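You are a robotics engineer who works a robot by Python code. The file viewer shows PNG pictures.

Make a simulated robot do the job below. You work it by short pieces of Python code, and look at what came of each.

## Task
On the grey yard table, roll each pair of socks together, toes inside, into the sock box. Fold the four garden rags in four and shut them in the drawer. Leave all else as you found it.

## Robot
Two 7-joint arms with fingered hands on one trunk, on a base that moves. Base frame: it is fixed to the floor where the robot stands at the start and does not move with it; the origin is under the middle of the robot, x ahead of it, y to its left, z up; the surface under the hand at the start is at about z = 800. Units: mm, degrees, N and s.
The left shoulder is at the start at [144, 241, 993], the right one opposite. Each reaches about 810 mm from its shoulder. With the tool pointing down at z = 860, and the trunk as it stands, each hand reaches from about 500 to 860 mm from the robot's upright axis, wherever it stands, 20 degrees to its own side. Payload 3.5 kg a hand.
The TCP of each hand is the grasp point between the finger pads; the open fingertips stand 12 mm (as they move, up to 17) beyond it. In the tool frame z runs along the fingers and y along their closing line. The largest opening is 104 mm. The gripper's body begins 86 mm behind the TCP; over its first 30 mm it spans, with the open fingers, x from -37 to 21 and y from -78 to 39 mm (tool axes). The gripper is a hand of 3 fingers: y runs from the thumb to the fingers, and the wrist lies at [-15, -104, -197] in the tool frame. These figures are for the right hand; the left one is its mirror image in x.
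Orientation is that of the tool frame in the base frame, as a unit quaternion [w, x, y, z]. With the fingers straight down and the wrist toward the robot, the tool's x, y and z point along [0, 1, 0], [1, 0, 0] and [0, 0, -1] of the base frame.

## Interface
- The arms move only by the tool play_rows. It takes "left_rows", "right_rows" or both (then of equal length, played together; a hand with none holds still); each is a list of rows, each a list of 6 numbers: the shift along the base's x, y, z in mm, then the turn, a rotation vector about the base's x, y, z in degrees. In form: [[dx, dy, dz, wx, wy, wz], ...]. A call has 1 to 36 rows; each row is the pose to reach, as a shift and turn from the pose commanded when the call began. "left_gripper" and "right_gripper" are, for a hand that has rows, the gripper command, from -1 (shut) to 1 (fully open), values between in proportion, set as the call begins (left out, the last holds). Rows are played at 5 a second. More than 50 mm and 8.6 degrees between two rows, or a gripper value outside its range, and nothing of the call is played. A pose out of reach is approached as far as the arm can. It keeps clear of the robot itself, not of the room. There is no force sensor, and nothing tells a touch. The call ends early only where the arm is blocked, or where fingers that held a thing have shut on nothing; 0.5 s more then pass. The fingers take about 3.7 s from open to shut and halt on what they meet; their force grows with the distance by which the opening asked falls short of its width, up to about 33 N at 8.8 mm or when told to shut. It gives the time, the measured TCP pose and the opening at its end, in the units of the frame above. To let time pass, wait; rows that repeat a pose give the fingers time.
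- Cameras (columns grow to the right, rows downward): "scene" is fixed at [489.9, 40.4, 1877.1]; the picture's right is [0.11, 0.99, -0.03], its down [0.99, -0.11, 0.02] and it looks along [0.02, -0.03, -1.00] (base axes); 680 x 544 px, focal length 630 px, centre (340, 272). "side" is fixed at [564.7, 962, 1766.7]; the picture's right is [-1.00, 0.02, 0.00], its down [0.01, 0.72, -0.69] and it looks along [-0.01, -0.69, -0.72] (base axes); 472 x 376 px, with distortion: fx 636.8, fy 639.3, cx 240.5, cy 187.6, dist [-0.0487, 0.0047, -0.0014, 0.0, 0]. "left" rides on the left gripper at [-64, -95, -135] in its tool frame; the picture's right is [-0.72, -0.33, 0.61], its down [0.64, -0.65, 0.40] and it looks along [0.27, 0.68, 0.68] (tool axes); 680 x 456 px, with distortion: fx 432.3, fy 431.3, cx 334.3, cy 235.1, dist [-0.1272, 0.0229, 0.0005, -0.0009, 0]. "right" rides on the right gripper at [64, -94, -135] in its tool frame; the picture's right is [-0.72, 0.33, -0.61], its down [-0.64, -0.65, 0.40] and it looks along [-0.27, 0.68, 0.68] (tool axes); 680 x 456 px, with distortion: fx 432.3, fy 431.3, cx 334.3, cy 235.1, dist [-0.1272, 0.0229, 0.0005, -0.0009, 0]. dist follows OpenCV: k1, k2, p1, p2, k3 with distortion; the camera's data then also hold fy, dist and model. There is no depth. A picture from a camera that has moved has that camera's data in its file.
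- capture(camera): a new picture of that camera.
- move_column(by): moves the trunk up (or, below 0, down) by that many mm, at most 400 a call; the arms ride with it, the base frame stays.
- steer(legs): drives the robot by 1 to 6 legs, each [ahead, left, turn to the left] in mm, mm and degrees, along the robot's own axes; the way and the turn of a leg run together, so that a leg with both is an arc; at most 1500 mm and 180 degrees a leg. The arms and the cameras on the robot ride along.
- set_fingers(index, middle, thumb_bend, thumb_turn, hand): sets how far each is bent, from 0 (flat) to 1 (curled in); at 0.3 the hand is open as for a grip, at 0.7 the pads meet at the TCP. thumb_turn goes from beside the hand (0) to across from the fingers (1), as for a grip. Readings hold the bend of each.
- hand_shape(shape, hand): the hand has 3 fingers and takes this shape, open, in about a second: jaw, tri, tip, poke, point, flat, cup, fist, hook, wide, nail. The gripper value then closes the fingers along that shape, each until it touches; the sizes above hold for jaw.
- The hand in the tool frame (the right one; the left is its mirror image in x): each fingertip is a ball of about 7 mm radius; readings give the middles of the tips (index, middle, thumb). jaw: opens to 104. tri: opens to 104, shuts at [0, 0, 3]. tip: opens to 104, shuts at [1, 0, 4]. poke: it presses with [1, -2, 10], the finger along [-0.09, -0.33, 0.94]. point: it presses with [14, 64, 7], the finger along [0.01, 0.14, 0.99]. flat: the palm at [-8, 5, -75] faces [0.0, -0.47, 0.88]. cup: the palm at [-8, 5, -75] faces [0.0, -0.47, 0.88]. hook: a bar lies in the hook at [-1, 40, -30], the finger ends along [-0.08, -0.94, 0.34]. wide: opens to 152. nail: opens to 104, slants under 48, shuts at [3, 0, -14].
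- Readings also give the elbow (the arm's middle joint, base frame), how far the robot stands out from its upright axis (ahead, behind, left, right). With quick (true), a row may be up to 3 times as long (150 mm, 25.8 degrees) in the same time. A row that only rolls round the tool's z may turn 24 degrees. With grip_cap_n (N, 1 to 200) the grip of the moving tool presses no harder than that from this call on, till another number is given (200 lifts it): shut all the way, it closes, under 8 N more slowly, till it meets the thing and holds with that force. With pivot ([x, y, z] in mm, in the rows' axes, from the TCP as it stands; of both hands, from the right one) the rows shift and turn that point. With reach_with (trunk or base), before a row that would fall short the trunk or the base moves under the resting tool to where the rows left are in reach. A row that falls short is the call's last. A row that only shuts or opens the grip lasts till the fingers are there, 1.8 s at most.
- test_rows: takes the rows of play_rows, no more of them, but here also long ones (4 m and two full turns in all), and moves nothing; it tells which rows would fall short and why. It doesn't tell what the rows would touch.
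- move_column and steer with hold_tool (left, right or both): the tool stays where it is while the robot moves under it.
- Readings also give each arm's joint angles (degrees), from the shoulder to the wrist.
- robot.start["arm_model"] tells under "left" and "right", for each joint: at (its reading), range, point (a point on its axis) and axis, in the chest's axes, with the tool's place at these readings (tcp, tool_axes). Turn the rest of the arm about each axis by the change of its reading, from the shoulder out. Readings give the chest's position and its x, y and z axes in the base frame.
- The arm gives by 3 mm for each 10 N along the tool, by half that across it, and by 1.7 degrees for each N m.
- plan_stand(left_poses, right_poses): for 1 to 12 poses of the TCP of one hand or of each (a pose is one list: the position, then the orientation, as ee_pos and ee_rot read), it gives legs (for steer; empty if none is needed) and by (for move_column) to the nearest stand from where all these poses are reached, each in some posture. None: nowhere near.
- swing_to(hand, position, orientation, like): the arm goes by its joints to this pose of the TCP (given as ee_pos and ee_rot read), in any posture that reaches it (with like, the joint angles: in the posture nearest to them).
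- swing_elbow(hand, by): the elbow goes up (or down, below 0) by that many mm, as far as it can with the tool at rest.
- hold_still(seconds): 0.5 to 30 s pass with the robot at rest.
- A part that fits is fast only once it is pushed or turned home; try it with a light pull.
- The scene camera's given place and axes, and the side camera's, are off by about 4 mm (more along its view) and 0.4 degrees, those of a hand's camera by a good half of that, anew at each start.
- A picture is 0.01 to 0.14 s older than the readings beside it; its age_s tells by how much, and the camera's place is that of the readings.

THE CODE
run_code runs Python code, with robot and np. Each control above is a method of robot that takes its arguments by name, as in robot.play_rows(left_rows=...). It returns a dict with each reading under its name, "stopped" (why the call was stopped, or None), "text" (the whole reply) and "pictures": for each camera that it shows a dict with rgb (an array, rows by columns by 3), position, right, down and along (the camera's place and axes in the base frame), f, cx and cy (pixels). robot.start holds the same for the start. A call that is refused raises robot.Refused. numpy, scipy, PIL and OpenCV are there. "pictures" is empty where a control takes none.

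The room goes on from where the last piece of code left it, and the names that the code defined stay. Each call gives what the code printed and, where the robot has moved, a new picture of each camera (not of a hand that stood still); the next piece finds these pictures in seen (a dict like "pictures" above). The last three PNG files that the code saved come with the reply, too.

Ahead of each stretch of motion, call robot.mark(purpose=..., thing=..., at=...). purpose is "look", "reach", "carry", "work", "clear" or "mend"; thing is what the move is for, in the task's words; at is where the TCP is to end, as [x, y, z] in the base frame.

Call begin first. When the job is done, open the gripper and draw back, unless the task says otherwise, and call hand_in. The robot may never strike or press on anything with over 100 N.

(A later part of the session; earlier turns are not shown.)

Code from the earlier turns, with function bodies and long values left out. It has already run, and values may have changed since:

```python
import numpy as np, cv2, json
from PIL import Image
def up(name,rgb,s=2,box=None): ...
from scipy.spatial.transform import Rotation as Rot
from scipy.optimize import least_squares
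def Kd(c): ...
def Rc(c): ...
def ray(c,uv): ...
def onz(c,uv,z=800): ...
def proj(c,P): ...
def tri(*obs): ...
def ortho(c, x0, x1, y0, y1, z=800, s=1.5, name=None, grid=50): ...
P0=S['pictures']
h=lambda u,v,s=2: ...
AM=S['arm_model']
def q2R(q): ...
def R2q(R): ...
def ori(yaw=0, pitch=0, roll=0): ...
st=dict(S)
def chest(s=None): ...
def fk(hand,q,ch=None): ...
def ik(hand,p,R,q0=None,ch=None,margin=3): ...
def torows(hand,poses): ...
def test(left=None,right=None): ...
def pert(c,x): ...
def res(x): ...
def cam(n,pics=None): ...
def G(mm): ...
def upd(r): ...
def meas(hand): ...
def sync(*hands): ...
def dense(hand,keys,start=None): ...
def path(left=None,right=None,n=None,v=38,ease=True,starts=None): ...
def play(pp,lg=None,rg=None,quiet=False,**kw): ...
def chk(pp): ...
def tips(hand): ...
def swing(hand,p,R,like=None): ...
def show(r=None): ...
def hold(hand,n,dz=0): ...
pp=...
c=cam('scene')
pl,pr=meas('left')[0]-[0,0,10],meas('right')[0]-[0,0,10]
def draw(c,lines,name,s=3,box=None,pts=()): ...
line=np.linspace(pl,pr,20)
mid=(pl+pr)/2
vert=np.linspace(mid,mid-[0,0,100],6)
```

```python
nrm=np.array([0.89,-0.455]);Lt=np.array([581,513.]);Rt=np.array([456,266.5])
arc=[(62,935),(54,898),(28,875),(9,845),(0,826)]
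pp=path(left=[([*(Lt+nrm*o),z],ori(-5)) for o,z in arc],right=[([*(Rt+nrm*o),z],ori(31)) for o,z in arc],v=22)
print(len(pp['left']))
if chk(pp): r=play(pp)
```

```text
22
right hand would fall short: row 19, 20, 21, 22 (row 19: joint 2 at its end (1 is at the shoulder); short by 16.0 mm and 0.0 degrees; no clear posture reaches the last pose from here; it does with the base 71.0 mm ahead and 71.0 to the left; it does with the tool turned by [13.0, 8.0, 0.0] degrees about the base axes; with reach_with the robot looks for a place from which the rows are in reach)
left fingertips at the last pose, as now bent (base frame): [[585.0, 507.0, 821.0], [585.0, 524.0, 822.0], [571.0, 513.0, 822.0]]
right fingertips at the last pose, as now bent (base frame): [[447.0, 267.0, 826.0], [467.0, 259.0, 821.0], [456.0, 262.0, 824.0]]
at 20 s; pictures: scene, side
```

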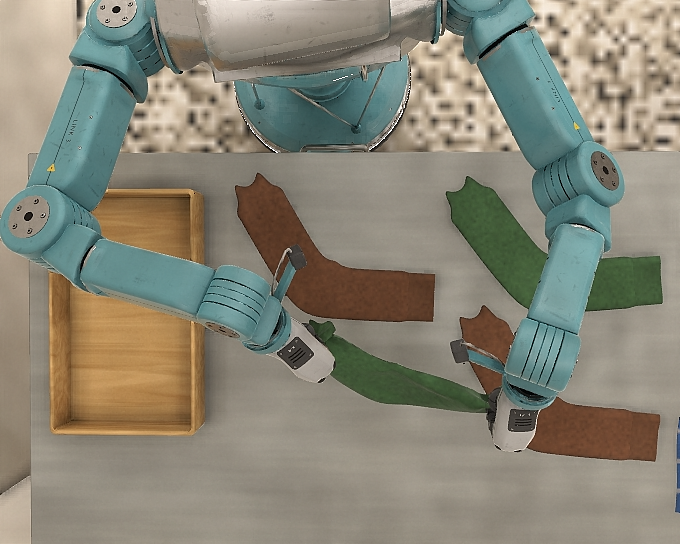

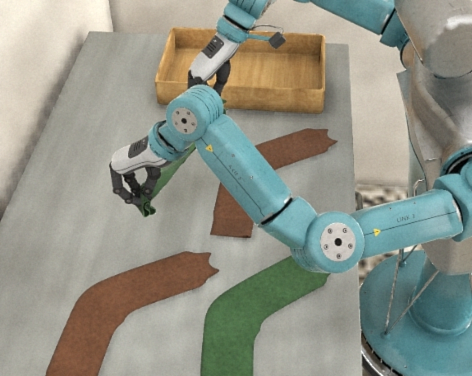

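```python
c=cam('scene',P0)
E1,E2=onz(c,(130,152.5),800),onz(c,(570,150.5),800);print(E1,E2)
ed=(E2-E1)[:2]/np.linalg.norm((E2-E1)[:2]);en=np.array([ed[1],-ed[0]]);print(ed,en,np.degrees(np.arctan2(en[1],en[0])),(E1[:2]-[3,-1])@en)
def Rz(a): return Rot.from_euler('z',a,degrees=True).as_matrix()
def chest_at(b,dz=0):
    cp,cR=chest();b0=st['robot x, y, heading'];R=Rz(b[2]-b0[2])
    return R@(cp-[b0[0],b0[1],0])+[b[0],b[1],dz],R@cR
def as_here(b,poses):
    b0=st['robot x, y, heading'];R=Rz(b0[2]-b[2])
    return [(R@(np.array(p,float)-[b[0],b[1],0])+[b0[0],b0[1],0],R@M) for p,M in poses]
def ikc(hand,p,R,q0,ch,ez=None):
    # IK that keeps away from the joint limits
    m=AM[hand];rg=np.array(m['range']);lo,hi=rg[:,0]+2,rg[:,1]-2;mid=rg.mean(1);hw=(rg[:,1]-rg[:,0])/2
    def f(q):
        a,b,pts=fk(hand,q,ch); return np.r_[a-p,cv2.Rodrigues(b@R.T)[0].ravel()*200,((q-mid)/hw)**3*0.5,max(0,930-pts[3][2])*0.02]
    r=least_squares(f,np.clip(q0,lo+.01,hi-.01),bounds=(lo,hi),max_nfev=40)
    return r.x,float(np.linalg.norm(r.fun[:6]))
rollA=[([400,233,825],ori(31,35)),([440,257,850],ori(31,-10)),([480,280,830],ori(31,-60)),([520,305,825],ori(45,35)),([570,360,835],ori(70,-60)),([580,400,830],ori(88,35)),([582,520,840],ori(88,-60))]
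for b in [(40,350,0),(60,500,0),(60,500,-15),(70,600,-15),(70,600,0),(20,450,10)]:
    print(b)
    for q0 in ([110,40,-80,100,-100,70,-100],[110,40,-80,100,80,-70,60]):
        q=np.array(q0,float)
        for p,R in rollA:
            q,e=ikc('right',np.array(p,float),R,q,chest_at(b));pts=fk('right',q,chest_at(b))[2]
            print('  ',q.round().astype(int),round(e),pts[3].round(),pts[5].round())
        print()
```

```text
[ 268.71497116 -324.54581011  800.        ] [349.76328223 418.93428385 800.        ]
[0.10837007 0.99411062] [ 0.99411062 -0.10837007] -6.221365539678264 299.21275608550803
(40, 350, 0)
   [ 124   95 -145  142 -125  -16 -170] 119 [ 176. -191.  968.] [339.  -0. 844.]
   [ 142   41 -103  142  -95   67 -107] 2 [ 394.  -64. 1118.] [ 392.  210. 1063.]
   [ 131    9 -114   86  -53   91 -144] 0 [ 466.   87. 1091.] [ 589.  328. 1019.]
   [  79   55  -74  142 -162   43 -122] 16 [ 350. -122.  900.] [411. 150. 924.]
   [ 115   -9  -88   64  -90  112 -170] 47 [ 473.  187. 1016.] [ 580.  445. 1032.]
   [ 133   23 -134   99 -132  -29 -131] 0 [ 451.   10. 1084.] [588. 201. 932.]
   [ 122  -21  -93   64  -91   93 -170] 122 [ 447.  245. 1046.] [ 502.  519. 1046.]

   [  1  78 -39 142  78  31 -35] 115 [ 175. -181.  911.] [292.  41. 788.]
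   [-33 141  71 142  86 -63  74] 2 [ 386.  -60. 1136.] [ 392.  210. 1063.]
   [-64 145  90 108 111 -92  47] 79 [ 442.  -39. 1020.] [ 551.  218. 1031.]
   [-64 126  66 142  -2 -40  92] 16 [ 380. -118. 1001.] [411. 150. 924.]
   [-61 145  90 110  98 -78   8] 177 [ 440.  -39. 1035.] [ 538.  223. 1050.]
   [-64 145  73 103 162 -19 -77] 14 [ 442.  -40. 1011.] [575. 197. 943.]
   [-62 145  90 118  88 -56  -3] 284 [ 441.  -39. 1027.] [ 505.  233. 1035.]

(60, 500, 0)
   [ 168  120 -127  142  -83   67 -170] 122 [143. -11. 871.] [ 369.   85. 1007.]
   [ 122   80  -82  142  -83   79 -148] 25 [ 278.  -31. 1013.] [ 424.  200. 1070.]
   [ 125   39 -104  106  -68  102 -146] 0 [ 445.   91. 1050.] [ 589.  328. 1019.]
   [ 119   95 -117  142 -113    7 -170] 11 [202. -42. 980.] [403. 144. 923.]
   [ 115   16  -90   91  -86  113 -170] 30 [ 497.  206. 1019.] [ 598.  468. 1026.]
   [ 140   46 -144  106 -153  -41 -122] 0 [ 404.   55. 1084.] [588. 201. 932.]
   [ 119   -9  -92   79  -90  107 -170] 73 [ 491.  334. 1036.] [ 535.  610. 1033.]

   [ 130  145 -123  142  135  -41  -71] 55 [-14.  68. 900.] [265.  50. 888.]
   [ 71  69 -25 142  93 -96  34] 25 [308. -17. 939.] [ 424.  200. 1070.]
   [ 126   39 -105  106  113 -101   34] 0 [ 444.   91. 1052.] [ 589.  328. 1019.]
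   [ 58  95 -58 142  25  -3  53] 11 [ 210.  -42. 1005.] [403. 144. 923.]
   [ 117   14  -93   83   96 -112   -1] 0 [ 498.  217. 1026.] [ 625.  466. 1024.]
   [ 87  57 -71 106 140 -46 -69] 0 [374.  21. 928.] [588. 201. 932.]
   [ 122  -20 -103   49  101 -107  -22] 0 [ 469.  392. 1043.] [ 601.  638. 1029.]

(60, 500, -15)
   [  68   98  -76  142 -162  -10 -125] 51 [  49.  -58. 1008.] [279.  60. 900.]
   [ -13  138   44  137  -80   39 -143] 0 [ 227.   13. 1179.] [ 389.  209. 1062.]
   [ -63  145   90  107  -74   97 -150] 78 [ 347.   20. 1024.] [ 524.  237. 1037.]
   [ -64  117   69  135 -162   12 -114] 3 [221. -58. 999.] [392. 153. 930.]
   [ -59  145   90  119  -91   79 -170] 175 [ 345.   21. 1040.] [ 471.  271. 1048.]
   [ -58  145   60  100 -162  -34 -117] 37 [ 344.   18. 1030.] [542. 181. 918.]
   [ -58  145   87  130 -105   56 -170] 272 [ 344.   21. 1044.] [ 422.  289. 1031.]

   [ 145  105 -145  142  125  -16  -55] 51 [ 22. -44. 939.] [279.  60. 900.]
   [ 167   42 -137  137  100  -39   37] 0 [ 227.   14. 1181.] [ 389.  209. 1062.]
   [ 130   11 -112   85  119  -96   21] 0 [ 404.  128. 1082.] [ 589.  328. 1019.]
   [ 90  65 -83 135  46 -19  32] 0 [207. -57. 942.] [390. 154. 927.]
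   [ 123  -16 -105   53  104 -105  -19] 0 [ 430.  267. 1049.] [ 625.  466. 1024.]
   [ 95  30 -80  87 142 -51 -72] 0 [359.  41. 927.] [588. 201. 932.]
   [120 -21 -90  64  91 -97 -21] 74 [ 427.  293. 1041.] [ 550.  544. 1050.]

(70, 600, -15)
   [  55  117  -68  142 -137  -21 -149] 0 [  16.   76. 1093.] [238. 117. 927.]
   [  11  145   -8  138 -162  -10  -84] 44 [ 162.  145. 1230.] [ 354.  179. 1029.]
   [  -6  145   -2  132 -162   -9  -82] 208 [ 229.  129. 1201.] [388. 178. 976.]
   [ -33  107   34  127 -162  -11 -116] 0 [ 162.   33. 1035.] [390. 154. 927.]
   [ -59  145   88  117  -94   91 -170] 129 [ 355.  121. 1040.] [ 490.  366. 1044.]
   [ -51  145   47   87 -162  -57 -115] 6 [ 346.  117. 1059.] [580. 198. 929.]
   [ -56  145   86  130 -102   68 -170] 215 [ 352.  121. 1055.] [ 432.  389. 1040.]

   [ 113  117 -110  142  139  -21  -67] 0 [-36.  89. 978.] [238. 117. 926.]
   [102  72 -65 133  93 -78  16] 0 [184.  32. 989.] [ 389.  209. 1062.]
   [ 125   28 -106   91  109 -103   15] 0 [ 377.  150. 1058.] [ 589.  328. 1019.]
   [ 84  80 -76 127 126 -17 -49] 0 [141.  31. 964.] [390. 154. 927.]
   [ 123    3 -104   73   99 -104  -18] 0 [ 432.  265. 1055.] [ 625.  466. 1024.]
   [ 93  41 -75  85 145 -64 -78] 0 [327. 100. 927.] [588. 201. 932.]
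   [ 117  -21  -90   57   86 -110  -28] 10 [ 439.  392. 1023.] [ 592.  626. 1032.]

(70, 600, 0)
   [ 168  133 -107  142  -80   85 -170] 118 [118. 122. 831.] [ 311.  142. 1032.]
   [ 168  107 -121  142  -83   90 -170] 0 [188.  65. 931.] [ 389.  209. 1062.]
   [ 143   51 -127  110  -67   96 -162] 0 [ 394.  140. 1090.] [ 589.  328. 1019.]
   [  37  118  -52  134 -129  -28 -152] 0 [ 194.   83. 1113.] [390. 154. 927.]
   [ -64  145   89  108  -89  113 -170] 46 [ 472.  211. 1019.] [ 583.  468. 1027.]
   [ -26  139    6  101 -141  -64 -137] 0 [ 396.  165. 1132.] [588. 201. 932.]
   [ -59  145   90  121  -91   90 -170] 130 [ 469.  211. 1044.] [ 515.  487. 1051.]

   [ 103  145 -105  140  162  -34  -95] 3 [ -20.  165. 1016.] [241. 116. 927.]
   [ 74 113 -43 142 106 -60   4] 0 [ 143.   75. 1069.] [ 389.  209. 1062.]
   [ 128   56 -108  110  107 -105   22] 0 [ 396.  127. 1044.] [ 589.  328. 1019.]
   [ 122  112 -114  134  138  -24  -65] 0 [126.  71. 965.] [390. 154. 927.]
   [ 124   31 -103   97   99 -106   -6] 0 [ 477.  230. 1053.] [ 625.  466. 1024.]
   [ 76  68 -58 101 146 -61 -77] 0 [331.  90. 928.] [588. 201. 932.]
   [ 126    2 -104   80  103 -103  -13] 0 [ 503.  379. 1068.] [ 601.  638. 1029.]

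(20, 450, 10)
   [ 168  128 -122  142  -84   73 -170] 124 [168. -23. 844.] [ 377.   72. 1004.]
   [  89   81  -46  142  -86   87 -141] 27 [319. -40. 987.] [ 428.  204. 1072.]
   [ 125   46 -104  105  -68  103 -143] 0 [ 455.   84. 1044.] [ 589.  328. 1019.]
   [ 138  103 -133  142 -120   13 -164] 18 [218. -61. 954.] [411. 139. 921.]
   [ 115   22  -91   87  -86  113 -170] 28 [ 500.  204. 1018.] [ 599.  465. 1026.]
   [ 141   55 -144  106 -158  -37 -118] 0 [ 410.   35. 1070.] [588. 201. 932.]
   [ 119   -2  -94   75  -90  106 -170] 77 [ 486.  328. 1037.] [ 531.  604. 1034.]

   [ 116  145 -123  142  157  -31  -95] 68 [  6.   9. 956.] [272.  38. 875.]
   [ 63  71 -17 142  91 -99  39] 27 [339. -24. 935.] [ 428.  204. 1072.]
   [ 125   46 -104  105  112 -103   37] 0 [ 455.   84. 1044.] [ 589.  328. 1019.]
   [ 100   99 -100  142   24   -7   54] 17 [231. -63. 992.] [411. 139. 921.]
   [ 129   17 -112   79  109 -100   -3] 0 [ 491.  226. 1075.] [ 625.  466. 1024.]
   [ 82  64 -65 106 138 -43 -66] 0 [385.   8. 928.] [588. 201. 932.]
   [ 120  -17 -103   38   98 -108  -26] 0 [ 453.  401. 1032.] [ 601.  638. 1029.]
at 20 s; pictures: none, as the robot has not moved
```

```python
def clear_edge(b): return float((E1[:2]-np.array(b[:2]))@en)
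def short(t): return [l[:170] for l in t.split('\n') if 'short' in l or 'REF' in l] or 'ok'
for b in [(70,300,-6),(75,300,-15),(60,200,-6),(65,250,-10)]:
    print(b,round(clear_edge(b)))
    L=[([*(Lt+nrm*o),z],ori(-5)) for o,z in arc];R=[([*(Rt+nrm*o),z],ori(31)) for o,z in arc]
    print(' lay',short(test(left=as_here(b,L),right=as_here(b,R))))
    for yl in(-8,-50,-98):
        L=[([780,481,900],ori(yl)),([841,481,813],ori(yl)),([790,450,950],ori(yl)),([620,110,900],ori(yl)),([567,132,818],ori(yl))]
        R=[([600,240,900],ori(25)),([660,252,813],ori(25)),([620,225,950],ori(25)),([455,-125,900],ori(25)),([400,-100,818],ori(25))]
        print(' brown',yl,short(test(left=as_here(b,L),right=as_here(b,R))))
```

```text
(70, 300, -6) 265
 lay ok
 brown -8 ['right hand would fall short: row 4, 5 (row 4: joint 7 at its end (1 is at the shoulder); short by 49.0 mm and 0.0 degrees; another posture of the arm reaches the last pos']
 brown -50 ['right hand would fall short: row 4, 5 (row 4: joint 7 at its end (1 is at the shoulder); short by 49.0 mm and 0.0 degrees; another posture of the arm reaches the last pos']
 brown -98 ['left hand would fall short: row 2, 3 (row 2: the arm is stretched; short by 105.0 mm and 2.0 degrees; another posture of the arm reaches the last pose; with reach_with th', 'right hand would fall short: row 4, 5 (row 4: joint 7 at its end (1 is at the shoulder); short by 49.0 mm and 0.0 degrees; another posture of the arm reaches the last pos']
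(75, 300, -15) 260
 lay ['left hand would fall short: row 4, 5 (row 4: joint 4 at its end (1 is at the shoulder); short by 21.0 mm and 0.0 degrees; the last pose is in reach with the trunk moved b']
 brown -8 ['right hand would fall short: row 4, 5 (row 4: joint 7 at its end (1 is at the shoulder); short by 32.0 mm and 0.0 degrees; another posture of the arm reaches the last pos']
 brown -50 ['right hand would fall short: row 4, 5 (row 4: joint 7 at its end (1 is at the shoulder); short by 32.0 mm and 0.0 degrees; another posture of the arm reaches the last pos']
 brown -98 ['left hand would fall short: row 2, 3 (row 2: the arm is stretched; short by 37.0 mm and 0.0 degrees; another posture of the arm reaches the last pose; with reach_with the', 'right hand would fall short: row 4, 5 (row 4: joint 7 at its end (1 is at the shoulder); short by 32.0 mm and 0.0 degrees; another posture of the arm reaches the last pos']
(60, 200, -6) 264
 lay ok
 brown -8 ['right hand would fall short: row 5 (row 5: joint 4 at its end (1 is at the shoulder); short by 79.0 mm and 0.0 degrees; the last pose is in reach with the trunk moved by ']
 brown -50 ['right hand would fall short: row 5 (row 5: joint 4 at its end (1 is at the shoulder); short by 79.0 mm and 0.0 degrees; the last pose is in reach with the trunk moved by ']
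 brown -98 ['left hand would fall short: row 1, 2, 3, 4 (row 1: the arm is stretched; short by 33.0 mm and 18.0 degrees; another posture of the arm reaches the last pose; with reach_w', 'right hand would fall short: row 5 (row 5: joint 4 at its end (1 is at the shoulder); short by 79.0 mm and 0.0 degrees; the last pose is in reach with the trunk moved by ']
(65, 250, -10) 265
 lay ok
 brown -8 ['right hand would fall short: row 5 (row 5: joint 4 at its end (1 is at the shoulder); short by 33.0 mm and 0.0 degrees; the last pose is in reach with the trunk moved by ']
 brown -50 ['right hand would fall short: row 5 (row 5: joint 4 at its end (1 is at the shoulder); short by 33.0 mm and 0.0 degrees; the last pose is in reach with the trunk moved by ']
 brown -98 ['left hand would fall short: row 2, 3 (row 2: the arm is stretched; short by 105.0 mm and 1.0 degrees; another posture of the arm reaches the last pose; with reach_with th', 'right hand would fall short: row 5 (row 5: joint 4 at its end (1 is at the shoulder); short by 33.0 mm and 0.0 degrees; the last pose is in reach with the trunk moved by ']
at 25 s; pictures: scene, side
```

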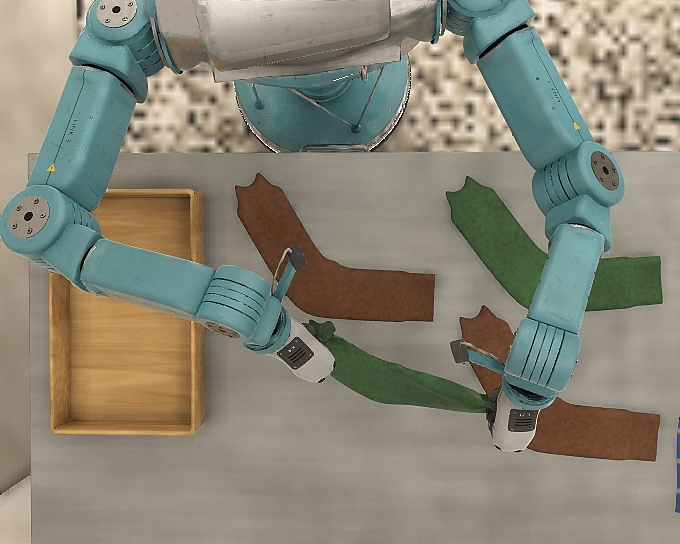

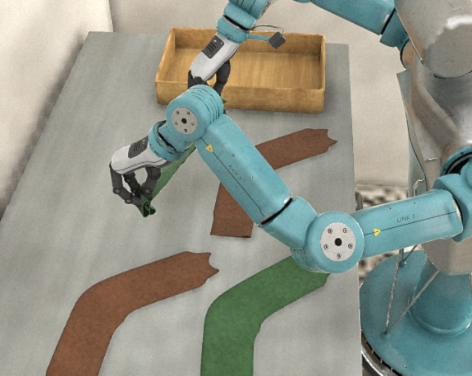

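```python
def leg_to(b):
    b0=st['robot x, y, heading'];th=b[2]-b0[2]
    d=Rz(-b0[2]-th/2)[:2,:2]@(np.array(b[:2],float)-b0[:2])/np.sinc(np.radians(th/2)/np.pi)
    return [float(d[0]),float(d[1]),float(th)]
def drive(*legs,**kw):
    r=robot.steer(legs=list(legs),**kw);upd(r);sync()
    if r['stopped']: print('STOPPED',r['text'])
    show();return r
robot.mark(purpose='carry',thing='far green sock',at=[581,513,818])
r=drive(leg_to((66,300,-7)))
```

```text
t=27.1 stop=None base=[64.8, 302.0, -6.5] chest=[187.1, 289.2, 1000.0]
 left p=[807.3 434.8 974.8] err=[0. 0. 0.] aerr=0.0 open=0.0 q=[110, 26, -49, 69, 52, -96, 27] elb=[525.0, 604.0, 1009.0]
 right p=[663.2 202.7 975.1] err=[0. 0. 0.] aerr=0.0 open=0.0 q=[128, 25, -79, 92, -96, 77, -142] elb=[436.0, -82.0, 1083.0]
at 27 s; pictures: scene, right, left, side
```

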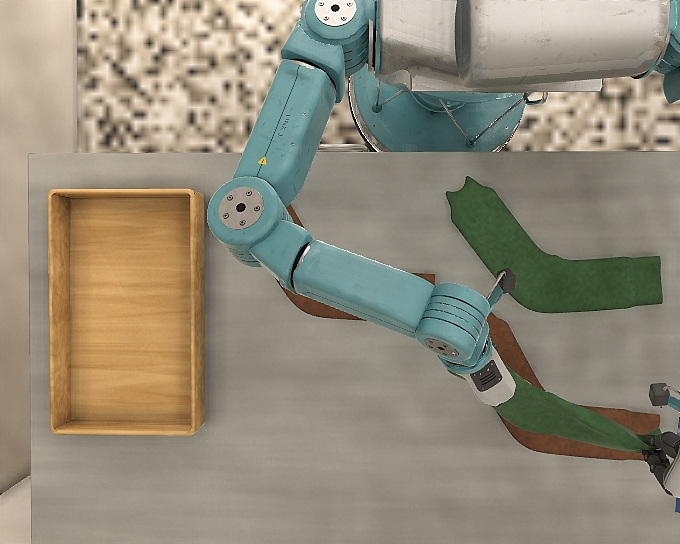

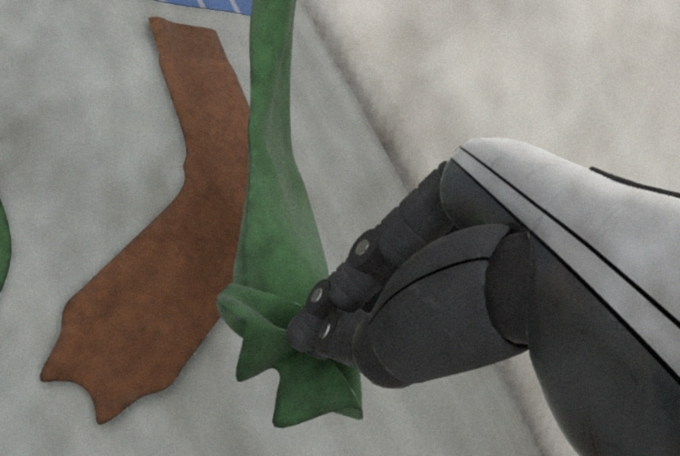

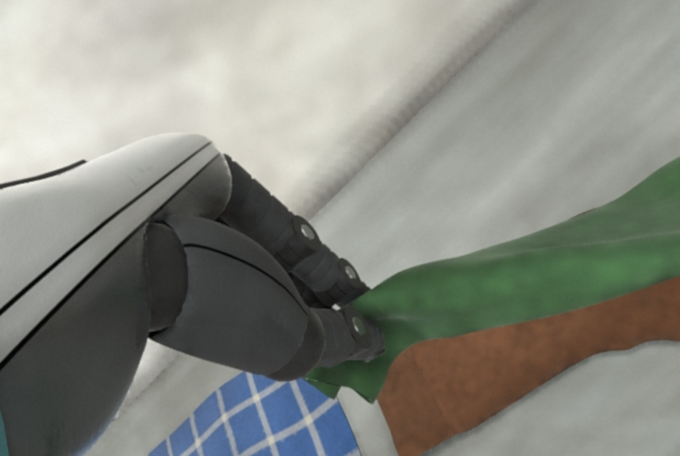

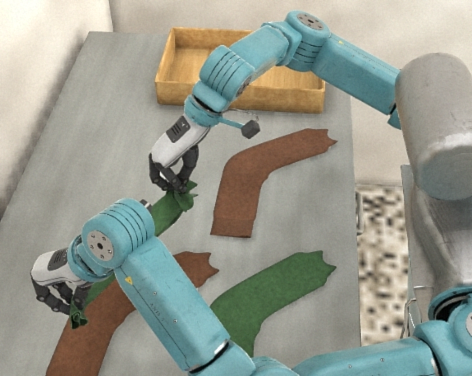

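```python
c=seen['right']
for uv,ref in [((99,424),(608.8,204.7)),((40,378),(593.1,246.5)),((216,30),(885.4,505.8)),((149,18),(808,520))]:
    p=onz(c,uv,804);print(p.round(1),(p[:2]-ref).round(1))
c=seen['right']
ortho(c,500,1000,150,700,804,1.5,'a.png')
```

```text
[608.4 206.4 804. ] [-0.4  1.7]
[591.9 248.5 804. ] [-1.2  2. ]
[886.2 513.1 804. ] [0.8 7.3]
[808.5 527.7 804. ] [0.5 7.7]
at 27 s; pictures: a.png
```

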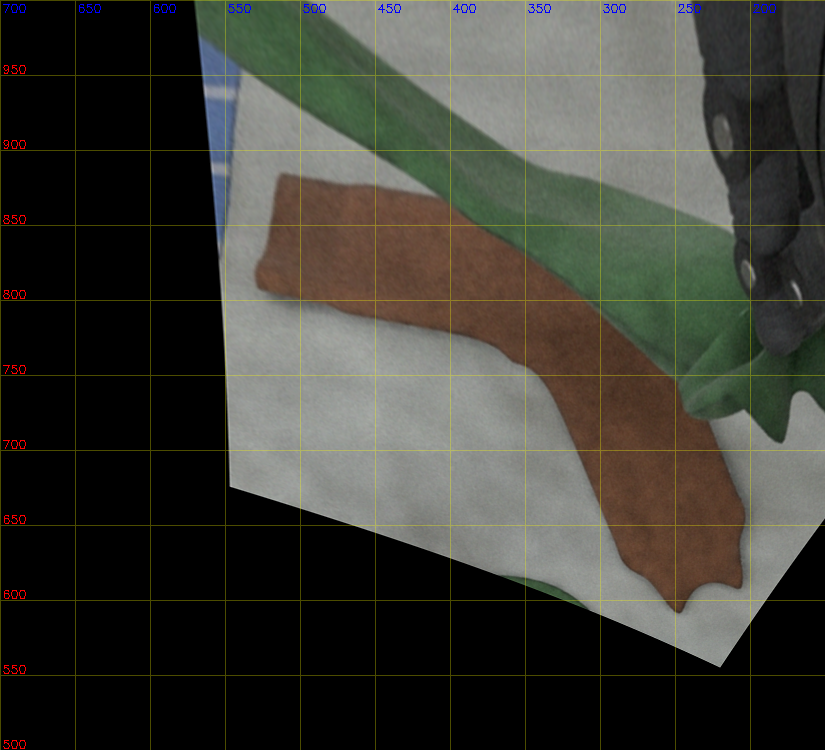

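```python
Lt=np.array([580,515.]);Rt=np.array([455,268.])
arc=[(62,935),(54,898),(28,875),(9,845),(0,824)]
pp=path(left=[([*(Lt+nrm*o),z],ori(-5)) for o,z in arc],right=[([*(Rt+nrm*o),z],ori(31)) for o,z in arc],v=19)
if chk(pp): r=play(pp)
```

```text
t=36.5 stop=None base=[61.2, 308.1, -6.6] chest=[187.5, 289.5, 998.9]
 left p=[580.  515.3 824.5] err=[0.  0.3 0.5] aerr=0.2 open=0.0 q=[84, 72, -53, 142, 60, -89, 65] elb=[376.0, 791.0, 955.0]
 right p=[454.8 268.3 824.3] err=[-0.2  0.3  0.3] aerr=0.1 open=0.0 q=[120, 21, -90, 141, -119, 82, -94] elb=[456.0, -65.0, 1038.0]
at 37 s; pictures: scene, right, left, side
```

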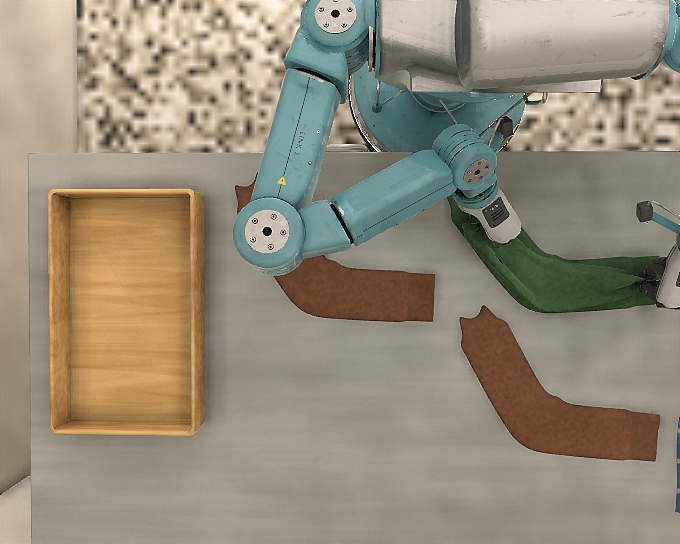

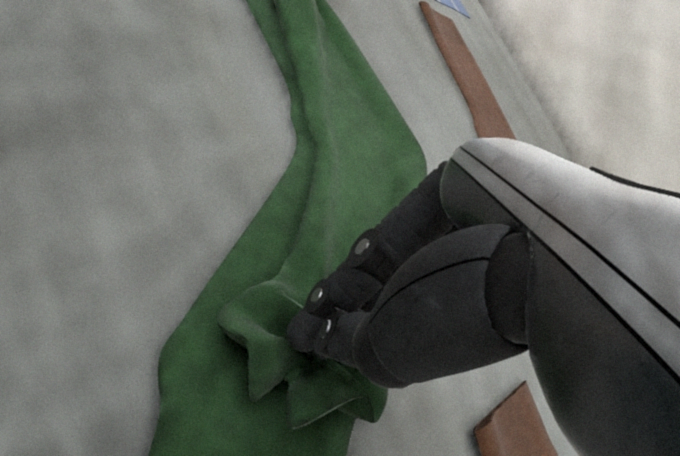

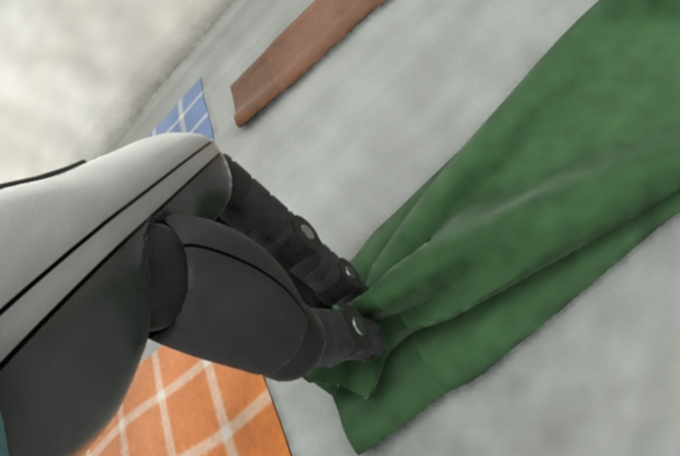

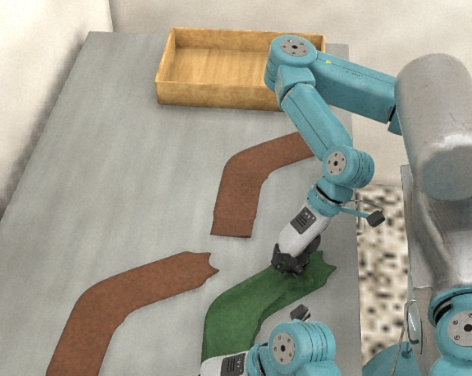

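```python
def d3(a): return np.array([np.cos(np.radians(a)),np.sin(np.radians(a)),0.])
u=d3(31);p=np.array([*Rt,818.])
Rr=[(p,ori(31))]+[(p-u*27*k/9,ori(31)) for k in range(1,10)]
Ll=[(np.array([*Lt,818.]),ori(-5))]*10
pp={'left':Ll,'right':Rr}
robot.mark(purpose='clear',thing='far green sock',at=[*Lt,818])
if chk(pp): r=play(pp,lg=50,rg=50)
```

```text
right hand would fall short: row 6, 7, 8, 9, 10 (row 6: the arm would meet the robot's body; short by 4.0 mm and 0.0 degrees; the last pose is in reach with the trunk moved by 100.0 mm; with reach_with the robot looks for a place from which the rows are in reach)
left fingertips at the last pose, as now bent (base frame): [[584.0, 508.0, 813.0], [584.0, 526.0, 814.0], [570.0, 515.0, 814.0]]
right fingertips at the last pose, as now bent (base frame): [[423.0, 255.0, 818.0], [443.0, 247.0, 813.0], [432.0, 250.0, 816.0]]
at 38 s; pictures: scene, side
```

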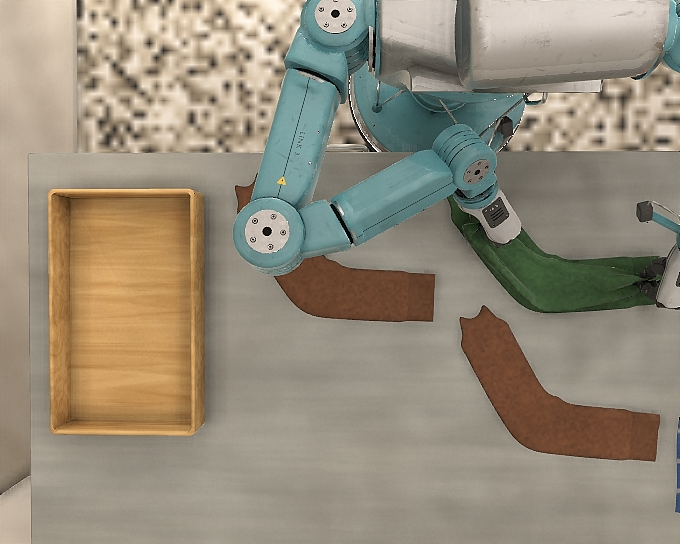

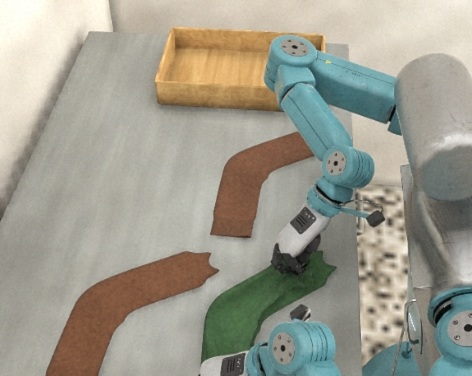

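```python
pp={'left':[(np.array([*Lt,818.]),ori(-5))]*9,'right':[(np.array([*Rt,818.]),ori(31))]*9}
if chk(pp):
    r=play(pp,lg=52)
    r=robot.set_fingers(hand='right',thumb_bend=0.3);upd(r);show();print(tips('right').round(1),tips('left').round(1))
```

```text
t=41.9 stop=None base=[61.2, 308.1, -6.6] chest=[187.6, 289.5, 998.8]
 left p=[579.9 515.2 818.1] err=[-0.1  0.2  0.1] aerr=0.3 open=52.4 q=[82, 72, -53, 142, 59, -88, 65] elb=[374.0, 792.0, 953.0]
 right p=[454.8 268.3 818.6] err=[-0.2  0.3  0.6] aerr=0.1 open=0.0 q=[119, 21, -90, 141, -120, 82, -93] elb=[457.0, -65.0, 1035.0]
t=42.8 stop=None base=[61.2, 308.1, -6.6] chest=[187.6, 289.5, 998.8]
 left p=[579.9 515.1 818.1] err=[-0.1  0.1  0.1] aerr=0.3 open=52.4 q=[82, 72, -53, 142, 59, -88, 65] elb=[374.0, 792.0, 953.0]
 right p=[454.7 268.3 818.4] err=[-0.3  0.3  0.4] aerr=0.1 open=23.2 q=[119, 21, -91, 141, -120, 82, -93] elb=[457.0, -65.0, 1034.0]
[[435.8 260.5 826.5]
 [450.  254.5 823.1]
 [414.4 231.3 816.3]] [[612.6 505.9 814. ]
 [613.7 523.2 814.3]
 [546.  517.7 815.2]]
at 43 s; pictures: scene, right, left, side
```

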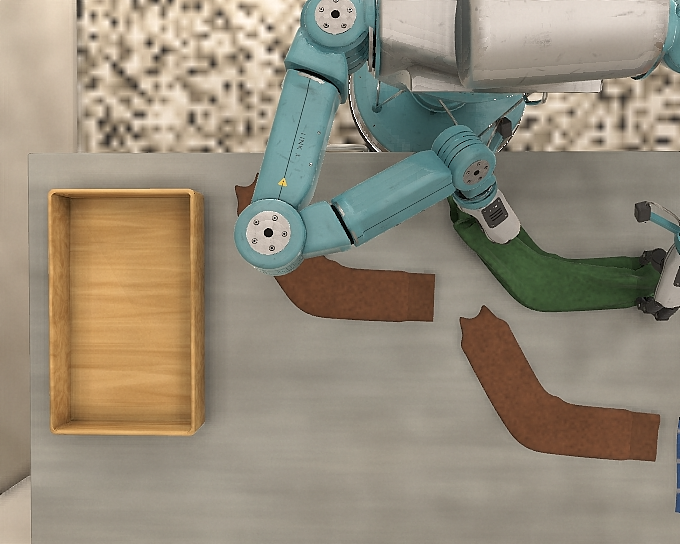

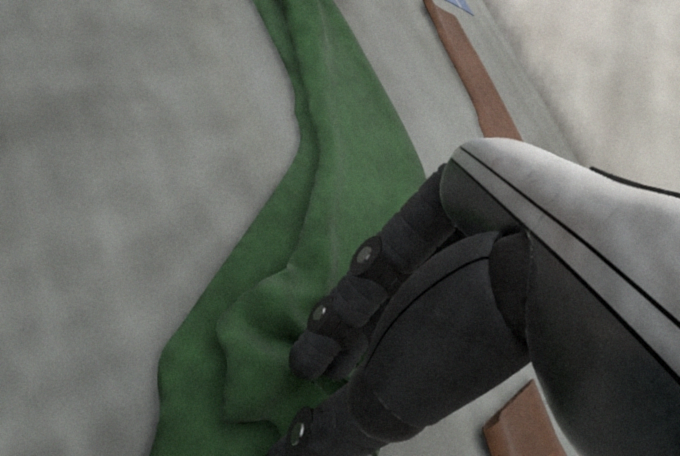

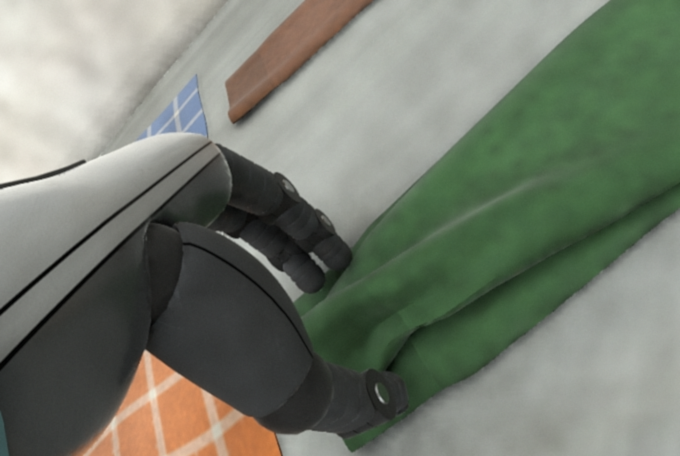

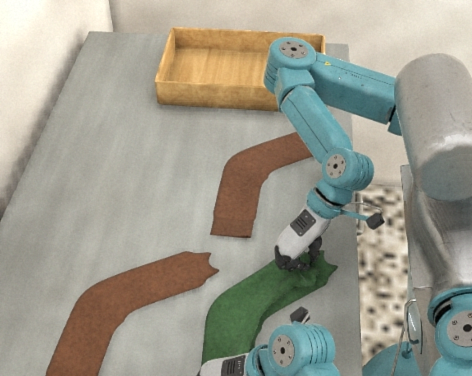

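```python
pp=path(left=[([582,515,850],ori(-5)),([700,505,900],ori(-8))],right=[([457,269,852],ori(31)),([570,225,920],ori(27))],v=30)
robot.mark(purpose='clear',thing='green socks',at=[700,505,900])
if chk(pp): r=play(pp,rg=44)
```

```text
t=44.9 stop=None base=[61.2, 308.1, -6.6] chest=[186.9, 289.6, 1000.2]
 left p=[700.3 505.3 899.9] err=[ 0.3  0.3 -0.1] aerr=0.2 open=52.4 q=[96, 54, -51, 110, 63, -93, 44] elb=[452.0, 733.0, 964.0]
 right p=[569.8 225.3 920.1] err=[-0.2  0.3  0.1] aerr=0.3 open=42.8 q=[125, 30, -81, 118, -102, 78, -122] elb=[428.0, -106.0, 1068.0]
at 45 s; pictures: scene, right, left, side
```

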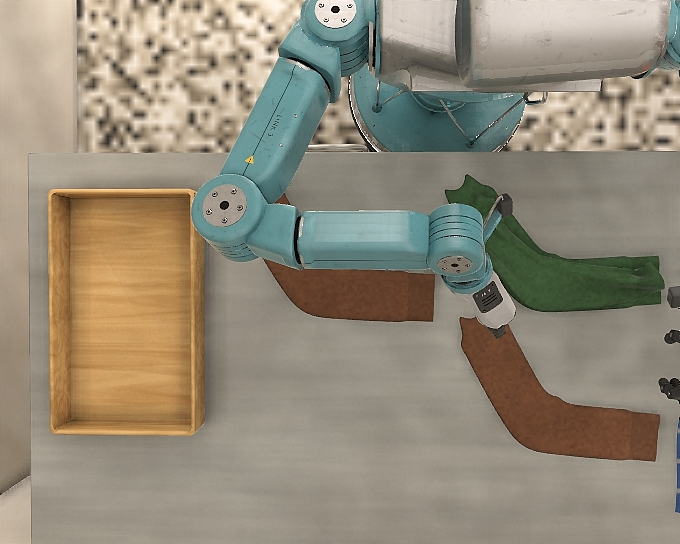

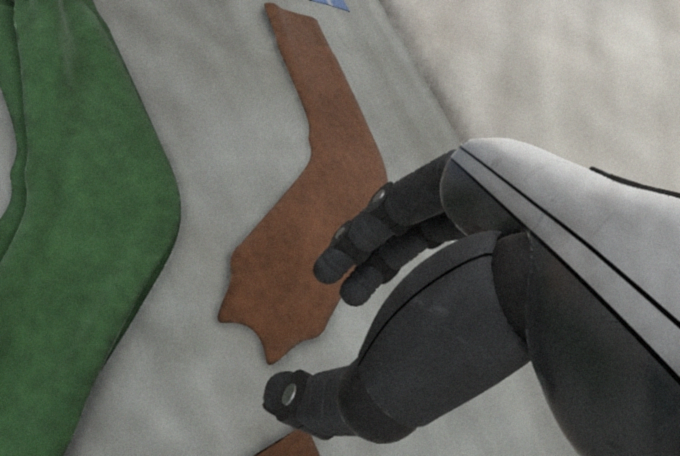

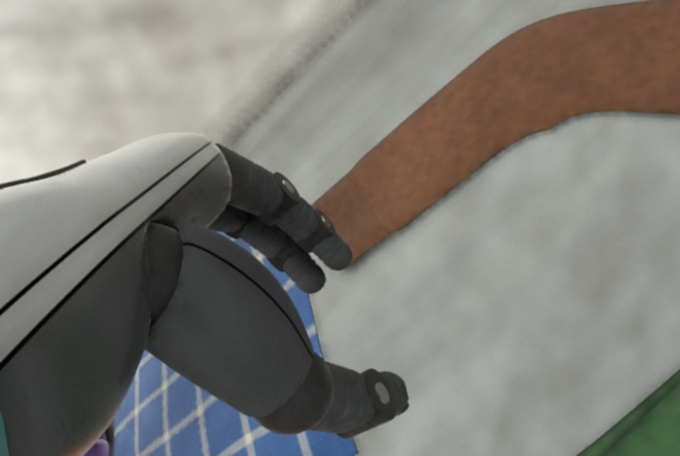

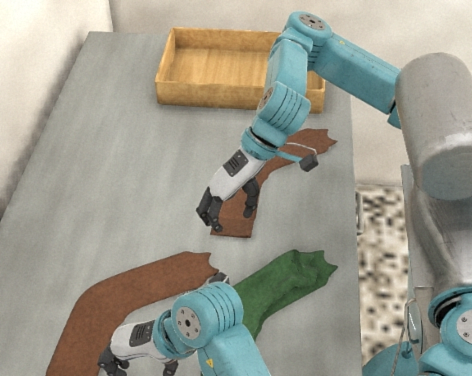

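```python
ortho(cam('scene'),330,680,150,600,806,2.6,'a.png')
up('b.png',seen['side']['rgb'],5,(160,220,380,376))
```

```text
at 45 s; pictures: a.png, b.png
```

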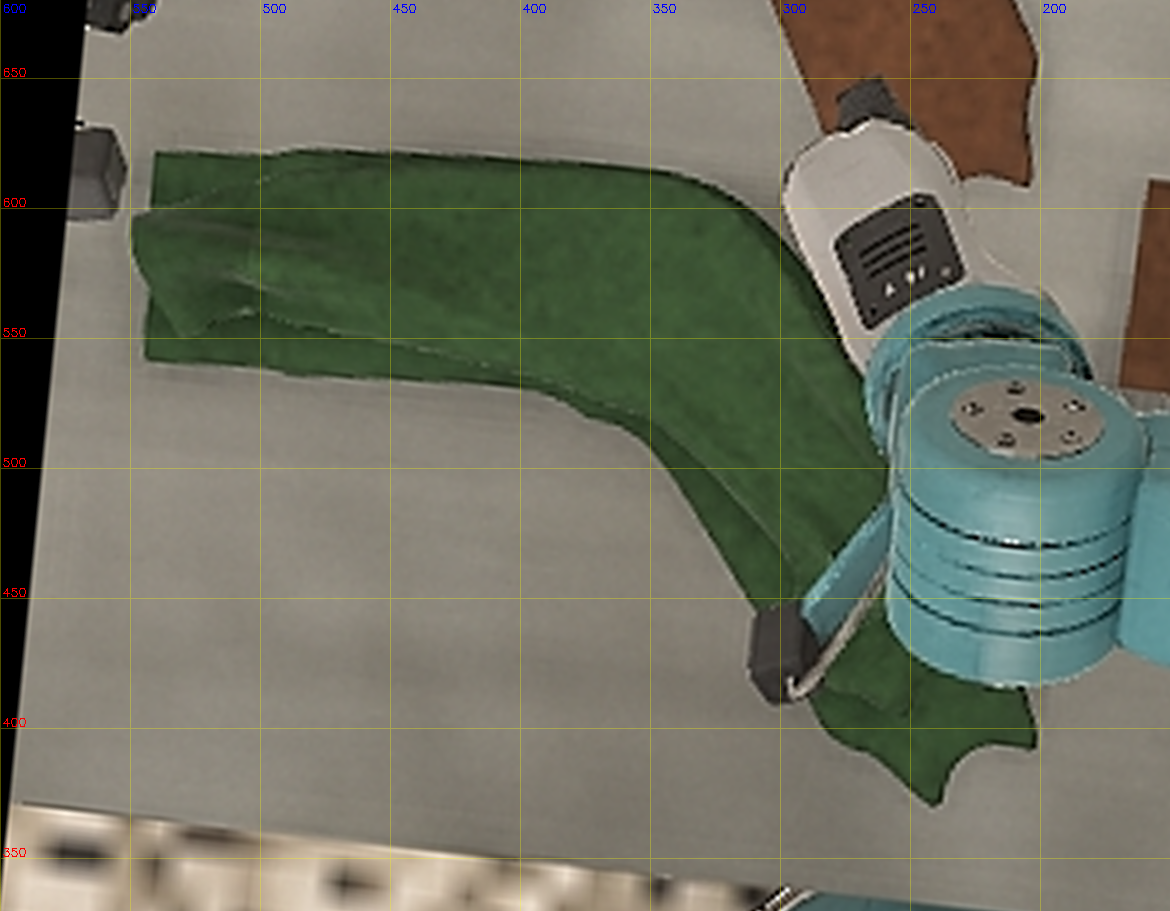

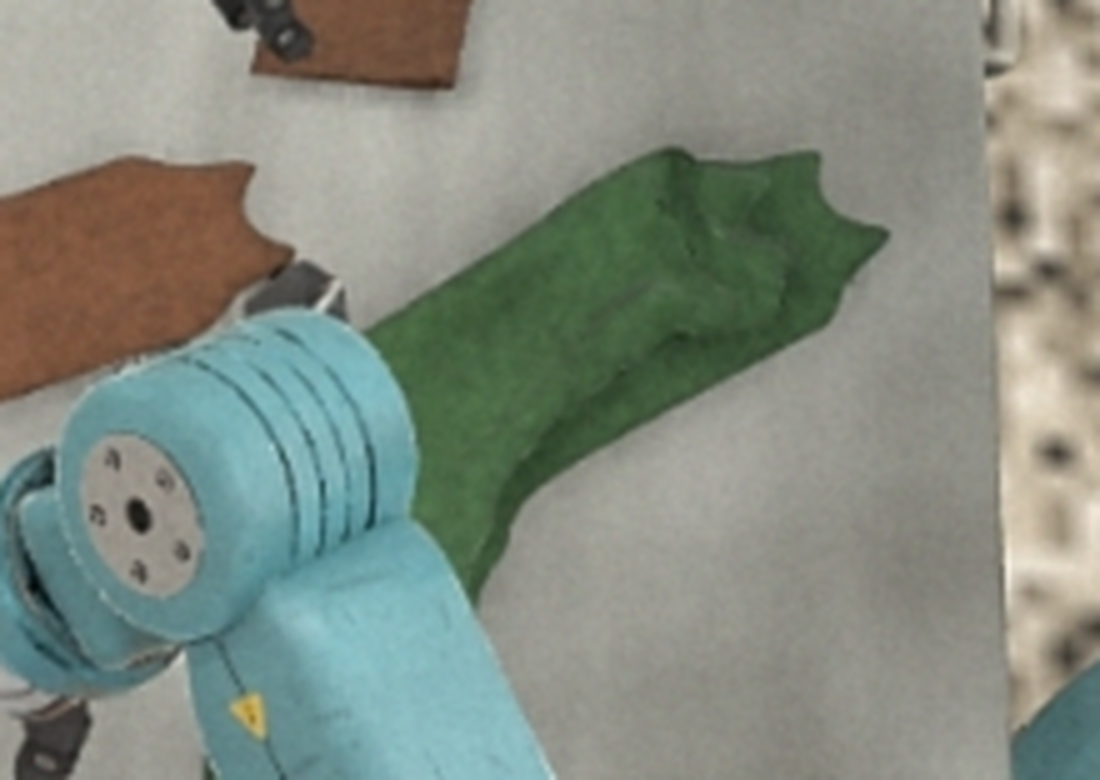

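```python
c=seen['right'];t1,t2=onz(c,(270,363),804),onz(c,(218,319),804);print(t1,t2)
q,e=ikc('right',np.array([630,240,890.]),ori(25),[120,30,-81,110,78,-78,58],chest());print(q.round(),e)
qq=np.array(st['right_joint angles'],float);qq[4]+=180;qq[5]*=-1;qq[6]+=180
q,e=ik('right',np.array([630,240,890.]),ori(25),qq);print(q.round(),e)
robot.mark(purpose='reach',thing='far brown sock',at=[636,243,813])
try: r=swing('right',[630,240,890],ori(25),q)
except robot.Refused as e: print('refused',e)
```

```text
[610.00690208 206.75541765 804.        ] [592.1130742  248.62215499 804.        ]
[121.  24. -85. 105.  73. -74.  54.] 0.00016225514908011691
[120.  24. -83. 105.  72. -75.  53.] 2.950123375488647e-05
t=49.0 stop=None base=[61.2, 308.1, -6.6] chest=[187.5, 289.6, 998.9]
 left p=[700.1 505.7 899.8] err=[ 0.1  0.7 -0.2] aerr=0.3 open=52.4 q=[96, 54, -51, 110, 63, -93, 44] elb=[453.0, 733.0, 963.0]
 right p=[630.1 240.1 890.1] err=[0.1 0.1 0.1] aerr=0.1 open=42.6 q=[117, 23, -80, 105, 71, -77, 52] elb=[452.0, -77.0, 1032.0]
at 49 s; pictures: scene, right, side
```

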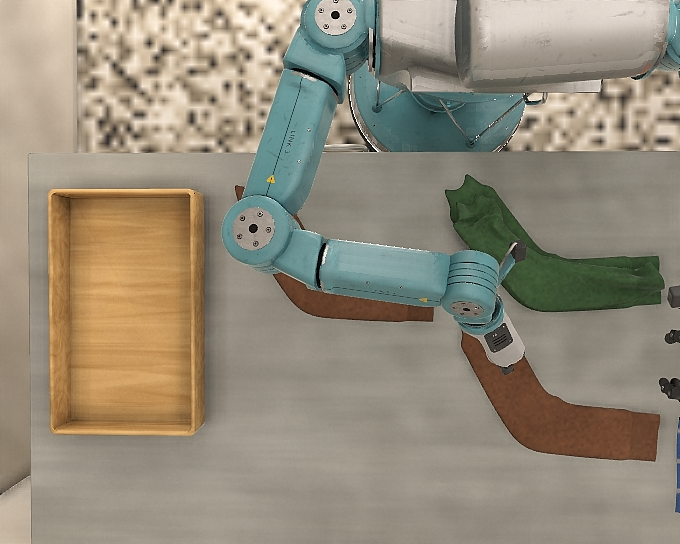

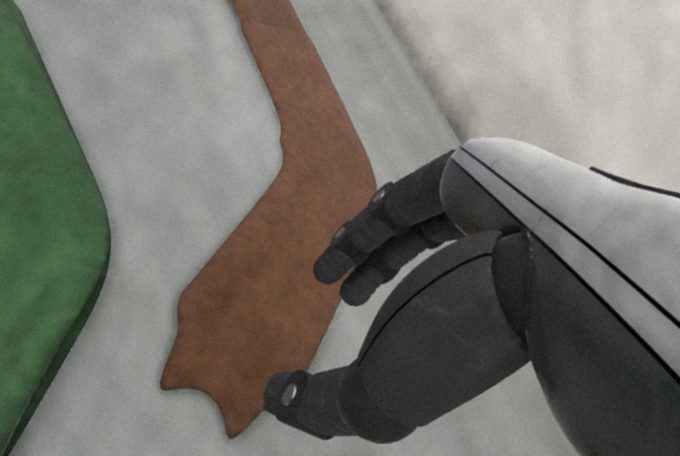

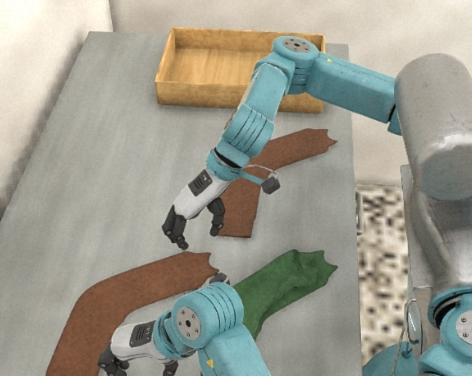

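```python
nb=np.array([0.78,-0.62]);LtB=np.array([566,138.3]);RtB=np.array([391.5,-102.3])
arc=[(62,935),(54,898),(28,875),(9,845),(0,821)]
La=[([841.5,488.5,813],ori(-10)),([820,470,900],ori(-10)),([780,400,950],ori(-10))]+[([*(LtB+nb*o),z],ori(-8)) for o,z in arc]
Ra=[([657,251.5,813],ori(23)),([636,233,900],ori(23)),([598,162,950],ori(24))]+[([*(RtB+nb*o),z],ori(25)) for o,z in arc]
print(test(left=La,right=Ra))
pp=path(left=[([825,490,850],ori(-10)),([841.5,488.5,813],ori(-10))],right=[([639,244,845],ori(23)),([639.5,244,813],ori(23))],v=20)
if chk(pp):
    r=play(pp,lg=30,rg=30);print(tips('left').round(1),tips('right').round(1))
```

```text
every row is in reach
left fingertips at the last pose, as now bent (base frame): [[598.0, 128.0, 817.0], [600.0, 144.0, 817.0], [532.0, 143.0, 818.0]]
right fingertips at the last pose, as now bent (base frame): [[415.0, -85.0, 817.0], [422.0, -100.0, 817.0], [364.0, -115.0, 818.0]]
t=51.5 stop=None base=[61.2, 308.1, -6.6] chest=[187.0, 289.5, 999.8]
 left p=[841.6 488.2 813.7] err=[ 0.1 -0.3  0.7] aerr=0.3 open=29.7 q=[95, 35, -57, 70, 54, -73, 24] elb=[504.0, 651.0, 939.0]
 right p=[639.2 244.3 813.7] err=[-0.3  0.3  0.7] aerr=0.0 open=31.6 q=[110, 23, -86, 106, 60, -72, 57] elb=[456.0, -74.0, 993.0]
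[[862.1 478.9 810.2]
 [865.4 494.6 809.9]
 [818.8 491.8 811. ]] [[657.4 258.7 809.4]
 [662.5 241.8 809.9]
 [617.6 235.7 810.5]]
at 52 s; pictures: scene, right, left, side
```

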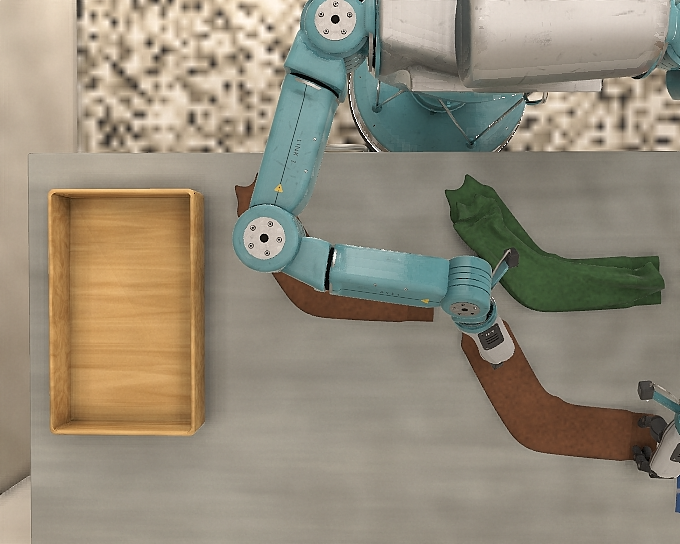

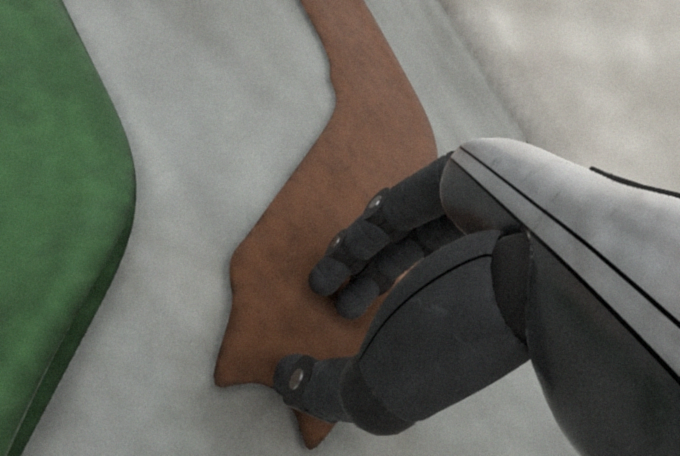

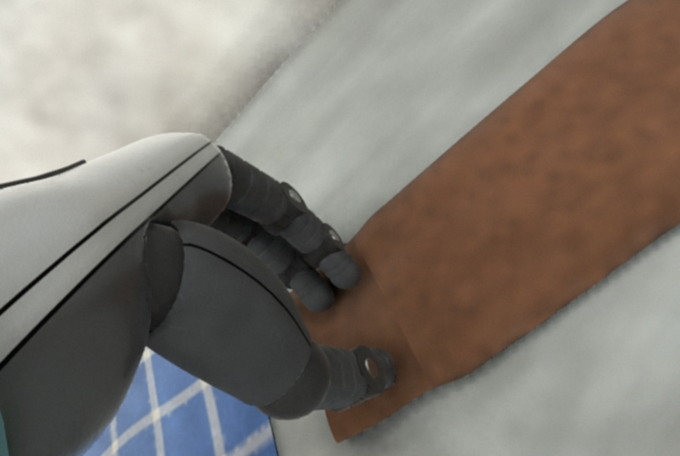

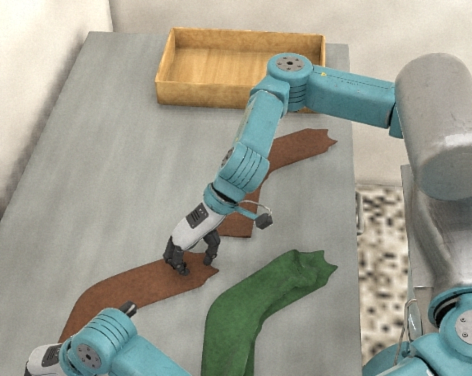

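```python
u=d3(23);p=np.array([639.5,244,812.3])
Rr=[(p+u*19*min(1,k/6),ori(23)) for k in range(1,9)]
r=play({'left':hold('left',8,-0.7),'right':Rr},lg=0,rg=0,grip_cap_n=15)
print(st['left_fingertips'],st['right_fingertips'])
robot.mark(purpose='carry',thing='far brown sock',at=[*LtB,818])
pp=path(left=[([839,486,845],ori(-10)),([820,470,905],ori(-10)),([790,425,945],ori(-10))],right=[([656,251,845],ori(23)),([637,234,905],ori(23)),([608,188,945],ori(24))],v=24)
if chk(pp): r=play(pp)
```

```text
t=53.6 stop=None base=[61.2, 308.1, -6.6] chest=[186.7, 289.5, 999.8]
 left p=[841.3 488.3 814. ] err=[-0.2 -0.2  1.7] aerr=0.3 open=0.0 q=[95, 35, -57, 70, 54, -73, 24] elb=[504.0, 651.0, 939.0]
 right p=[656.8 252.3 814.1] err=[-0.2  0.9  1.8] aerr=0.0 open=0.0 q=[110, 20, -86, 100, 61, -71, 55] elb=[461.0, -61.0, 992.0]
[[-3.1, 5.4, 4.9], [10.6, 4.6, 5.4], [1.1, -7.7, 4.9]] [[5.9, 2.3, 4.1], [-11.1, 1.3, 5.1], [0.1, -9.7, 3.8]]
t=56.7 stop=None base=[61.2, 308.1, -6.6] chest=[187.3, 289.6, 999.5]
 left p=[789.8 425.4 945.6] err=[-0.2  0.4  0.6] aerr=0.3 open=0.0 q=[109, 31, -56, 79, 57, -92, 34] elb=[519.0, 628.0, 1000.0]
 right p=[608.2 188.5 945.3] err=[0.2 0.5 0.3] aerr=0.4 open=0.0 q=[122, 32, -74, 110, 79, -82, 49] elb=[425.0, -116.0, 1054.0]
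at 57 s; pictures: scene, right, left, side
```

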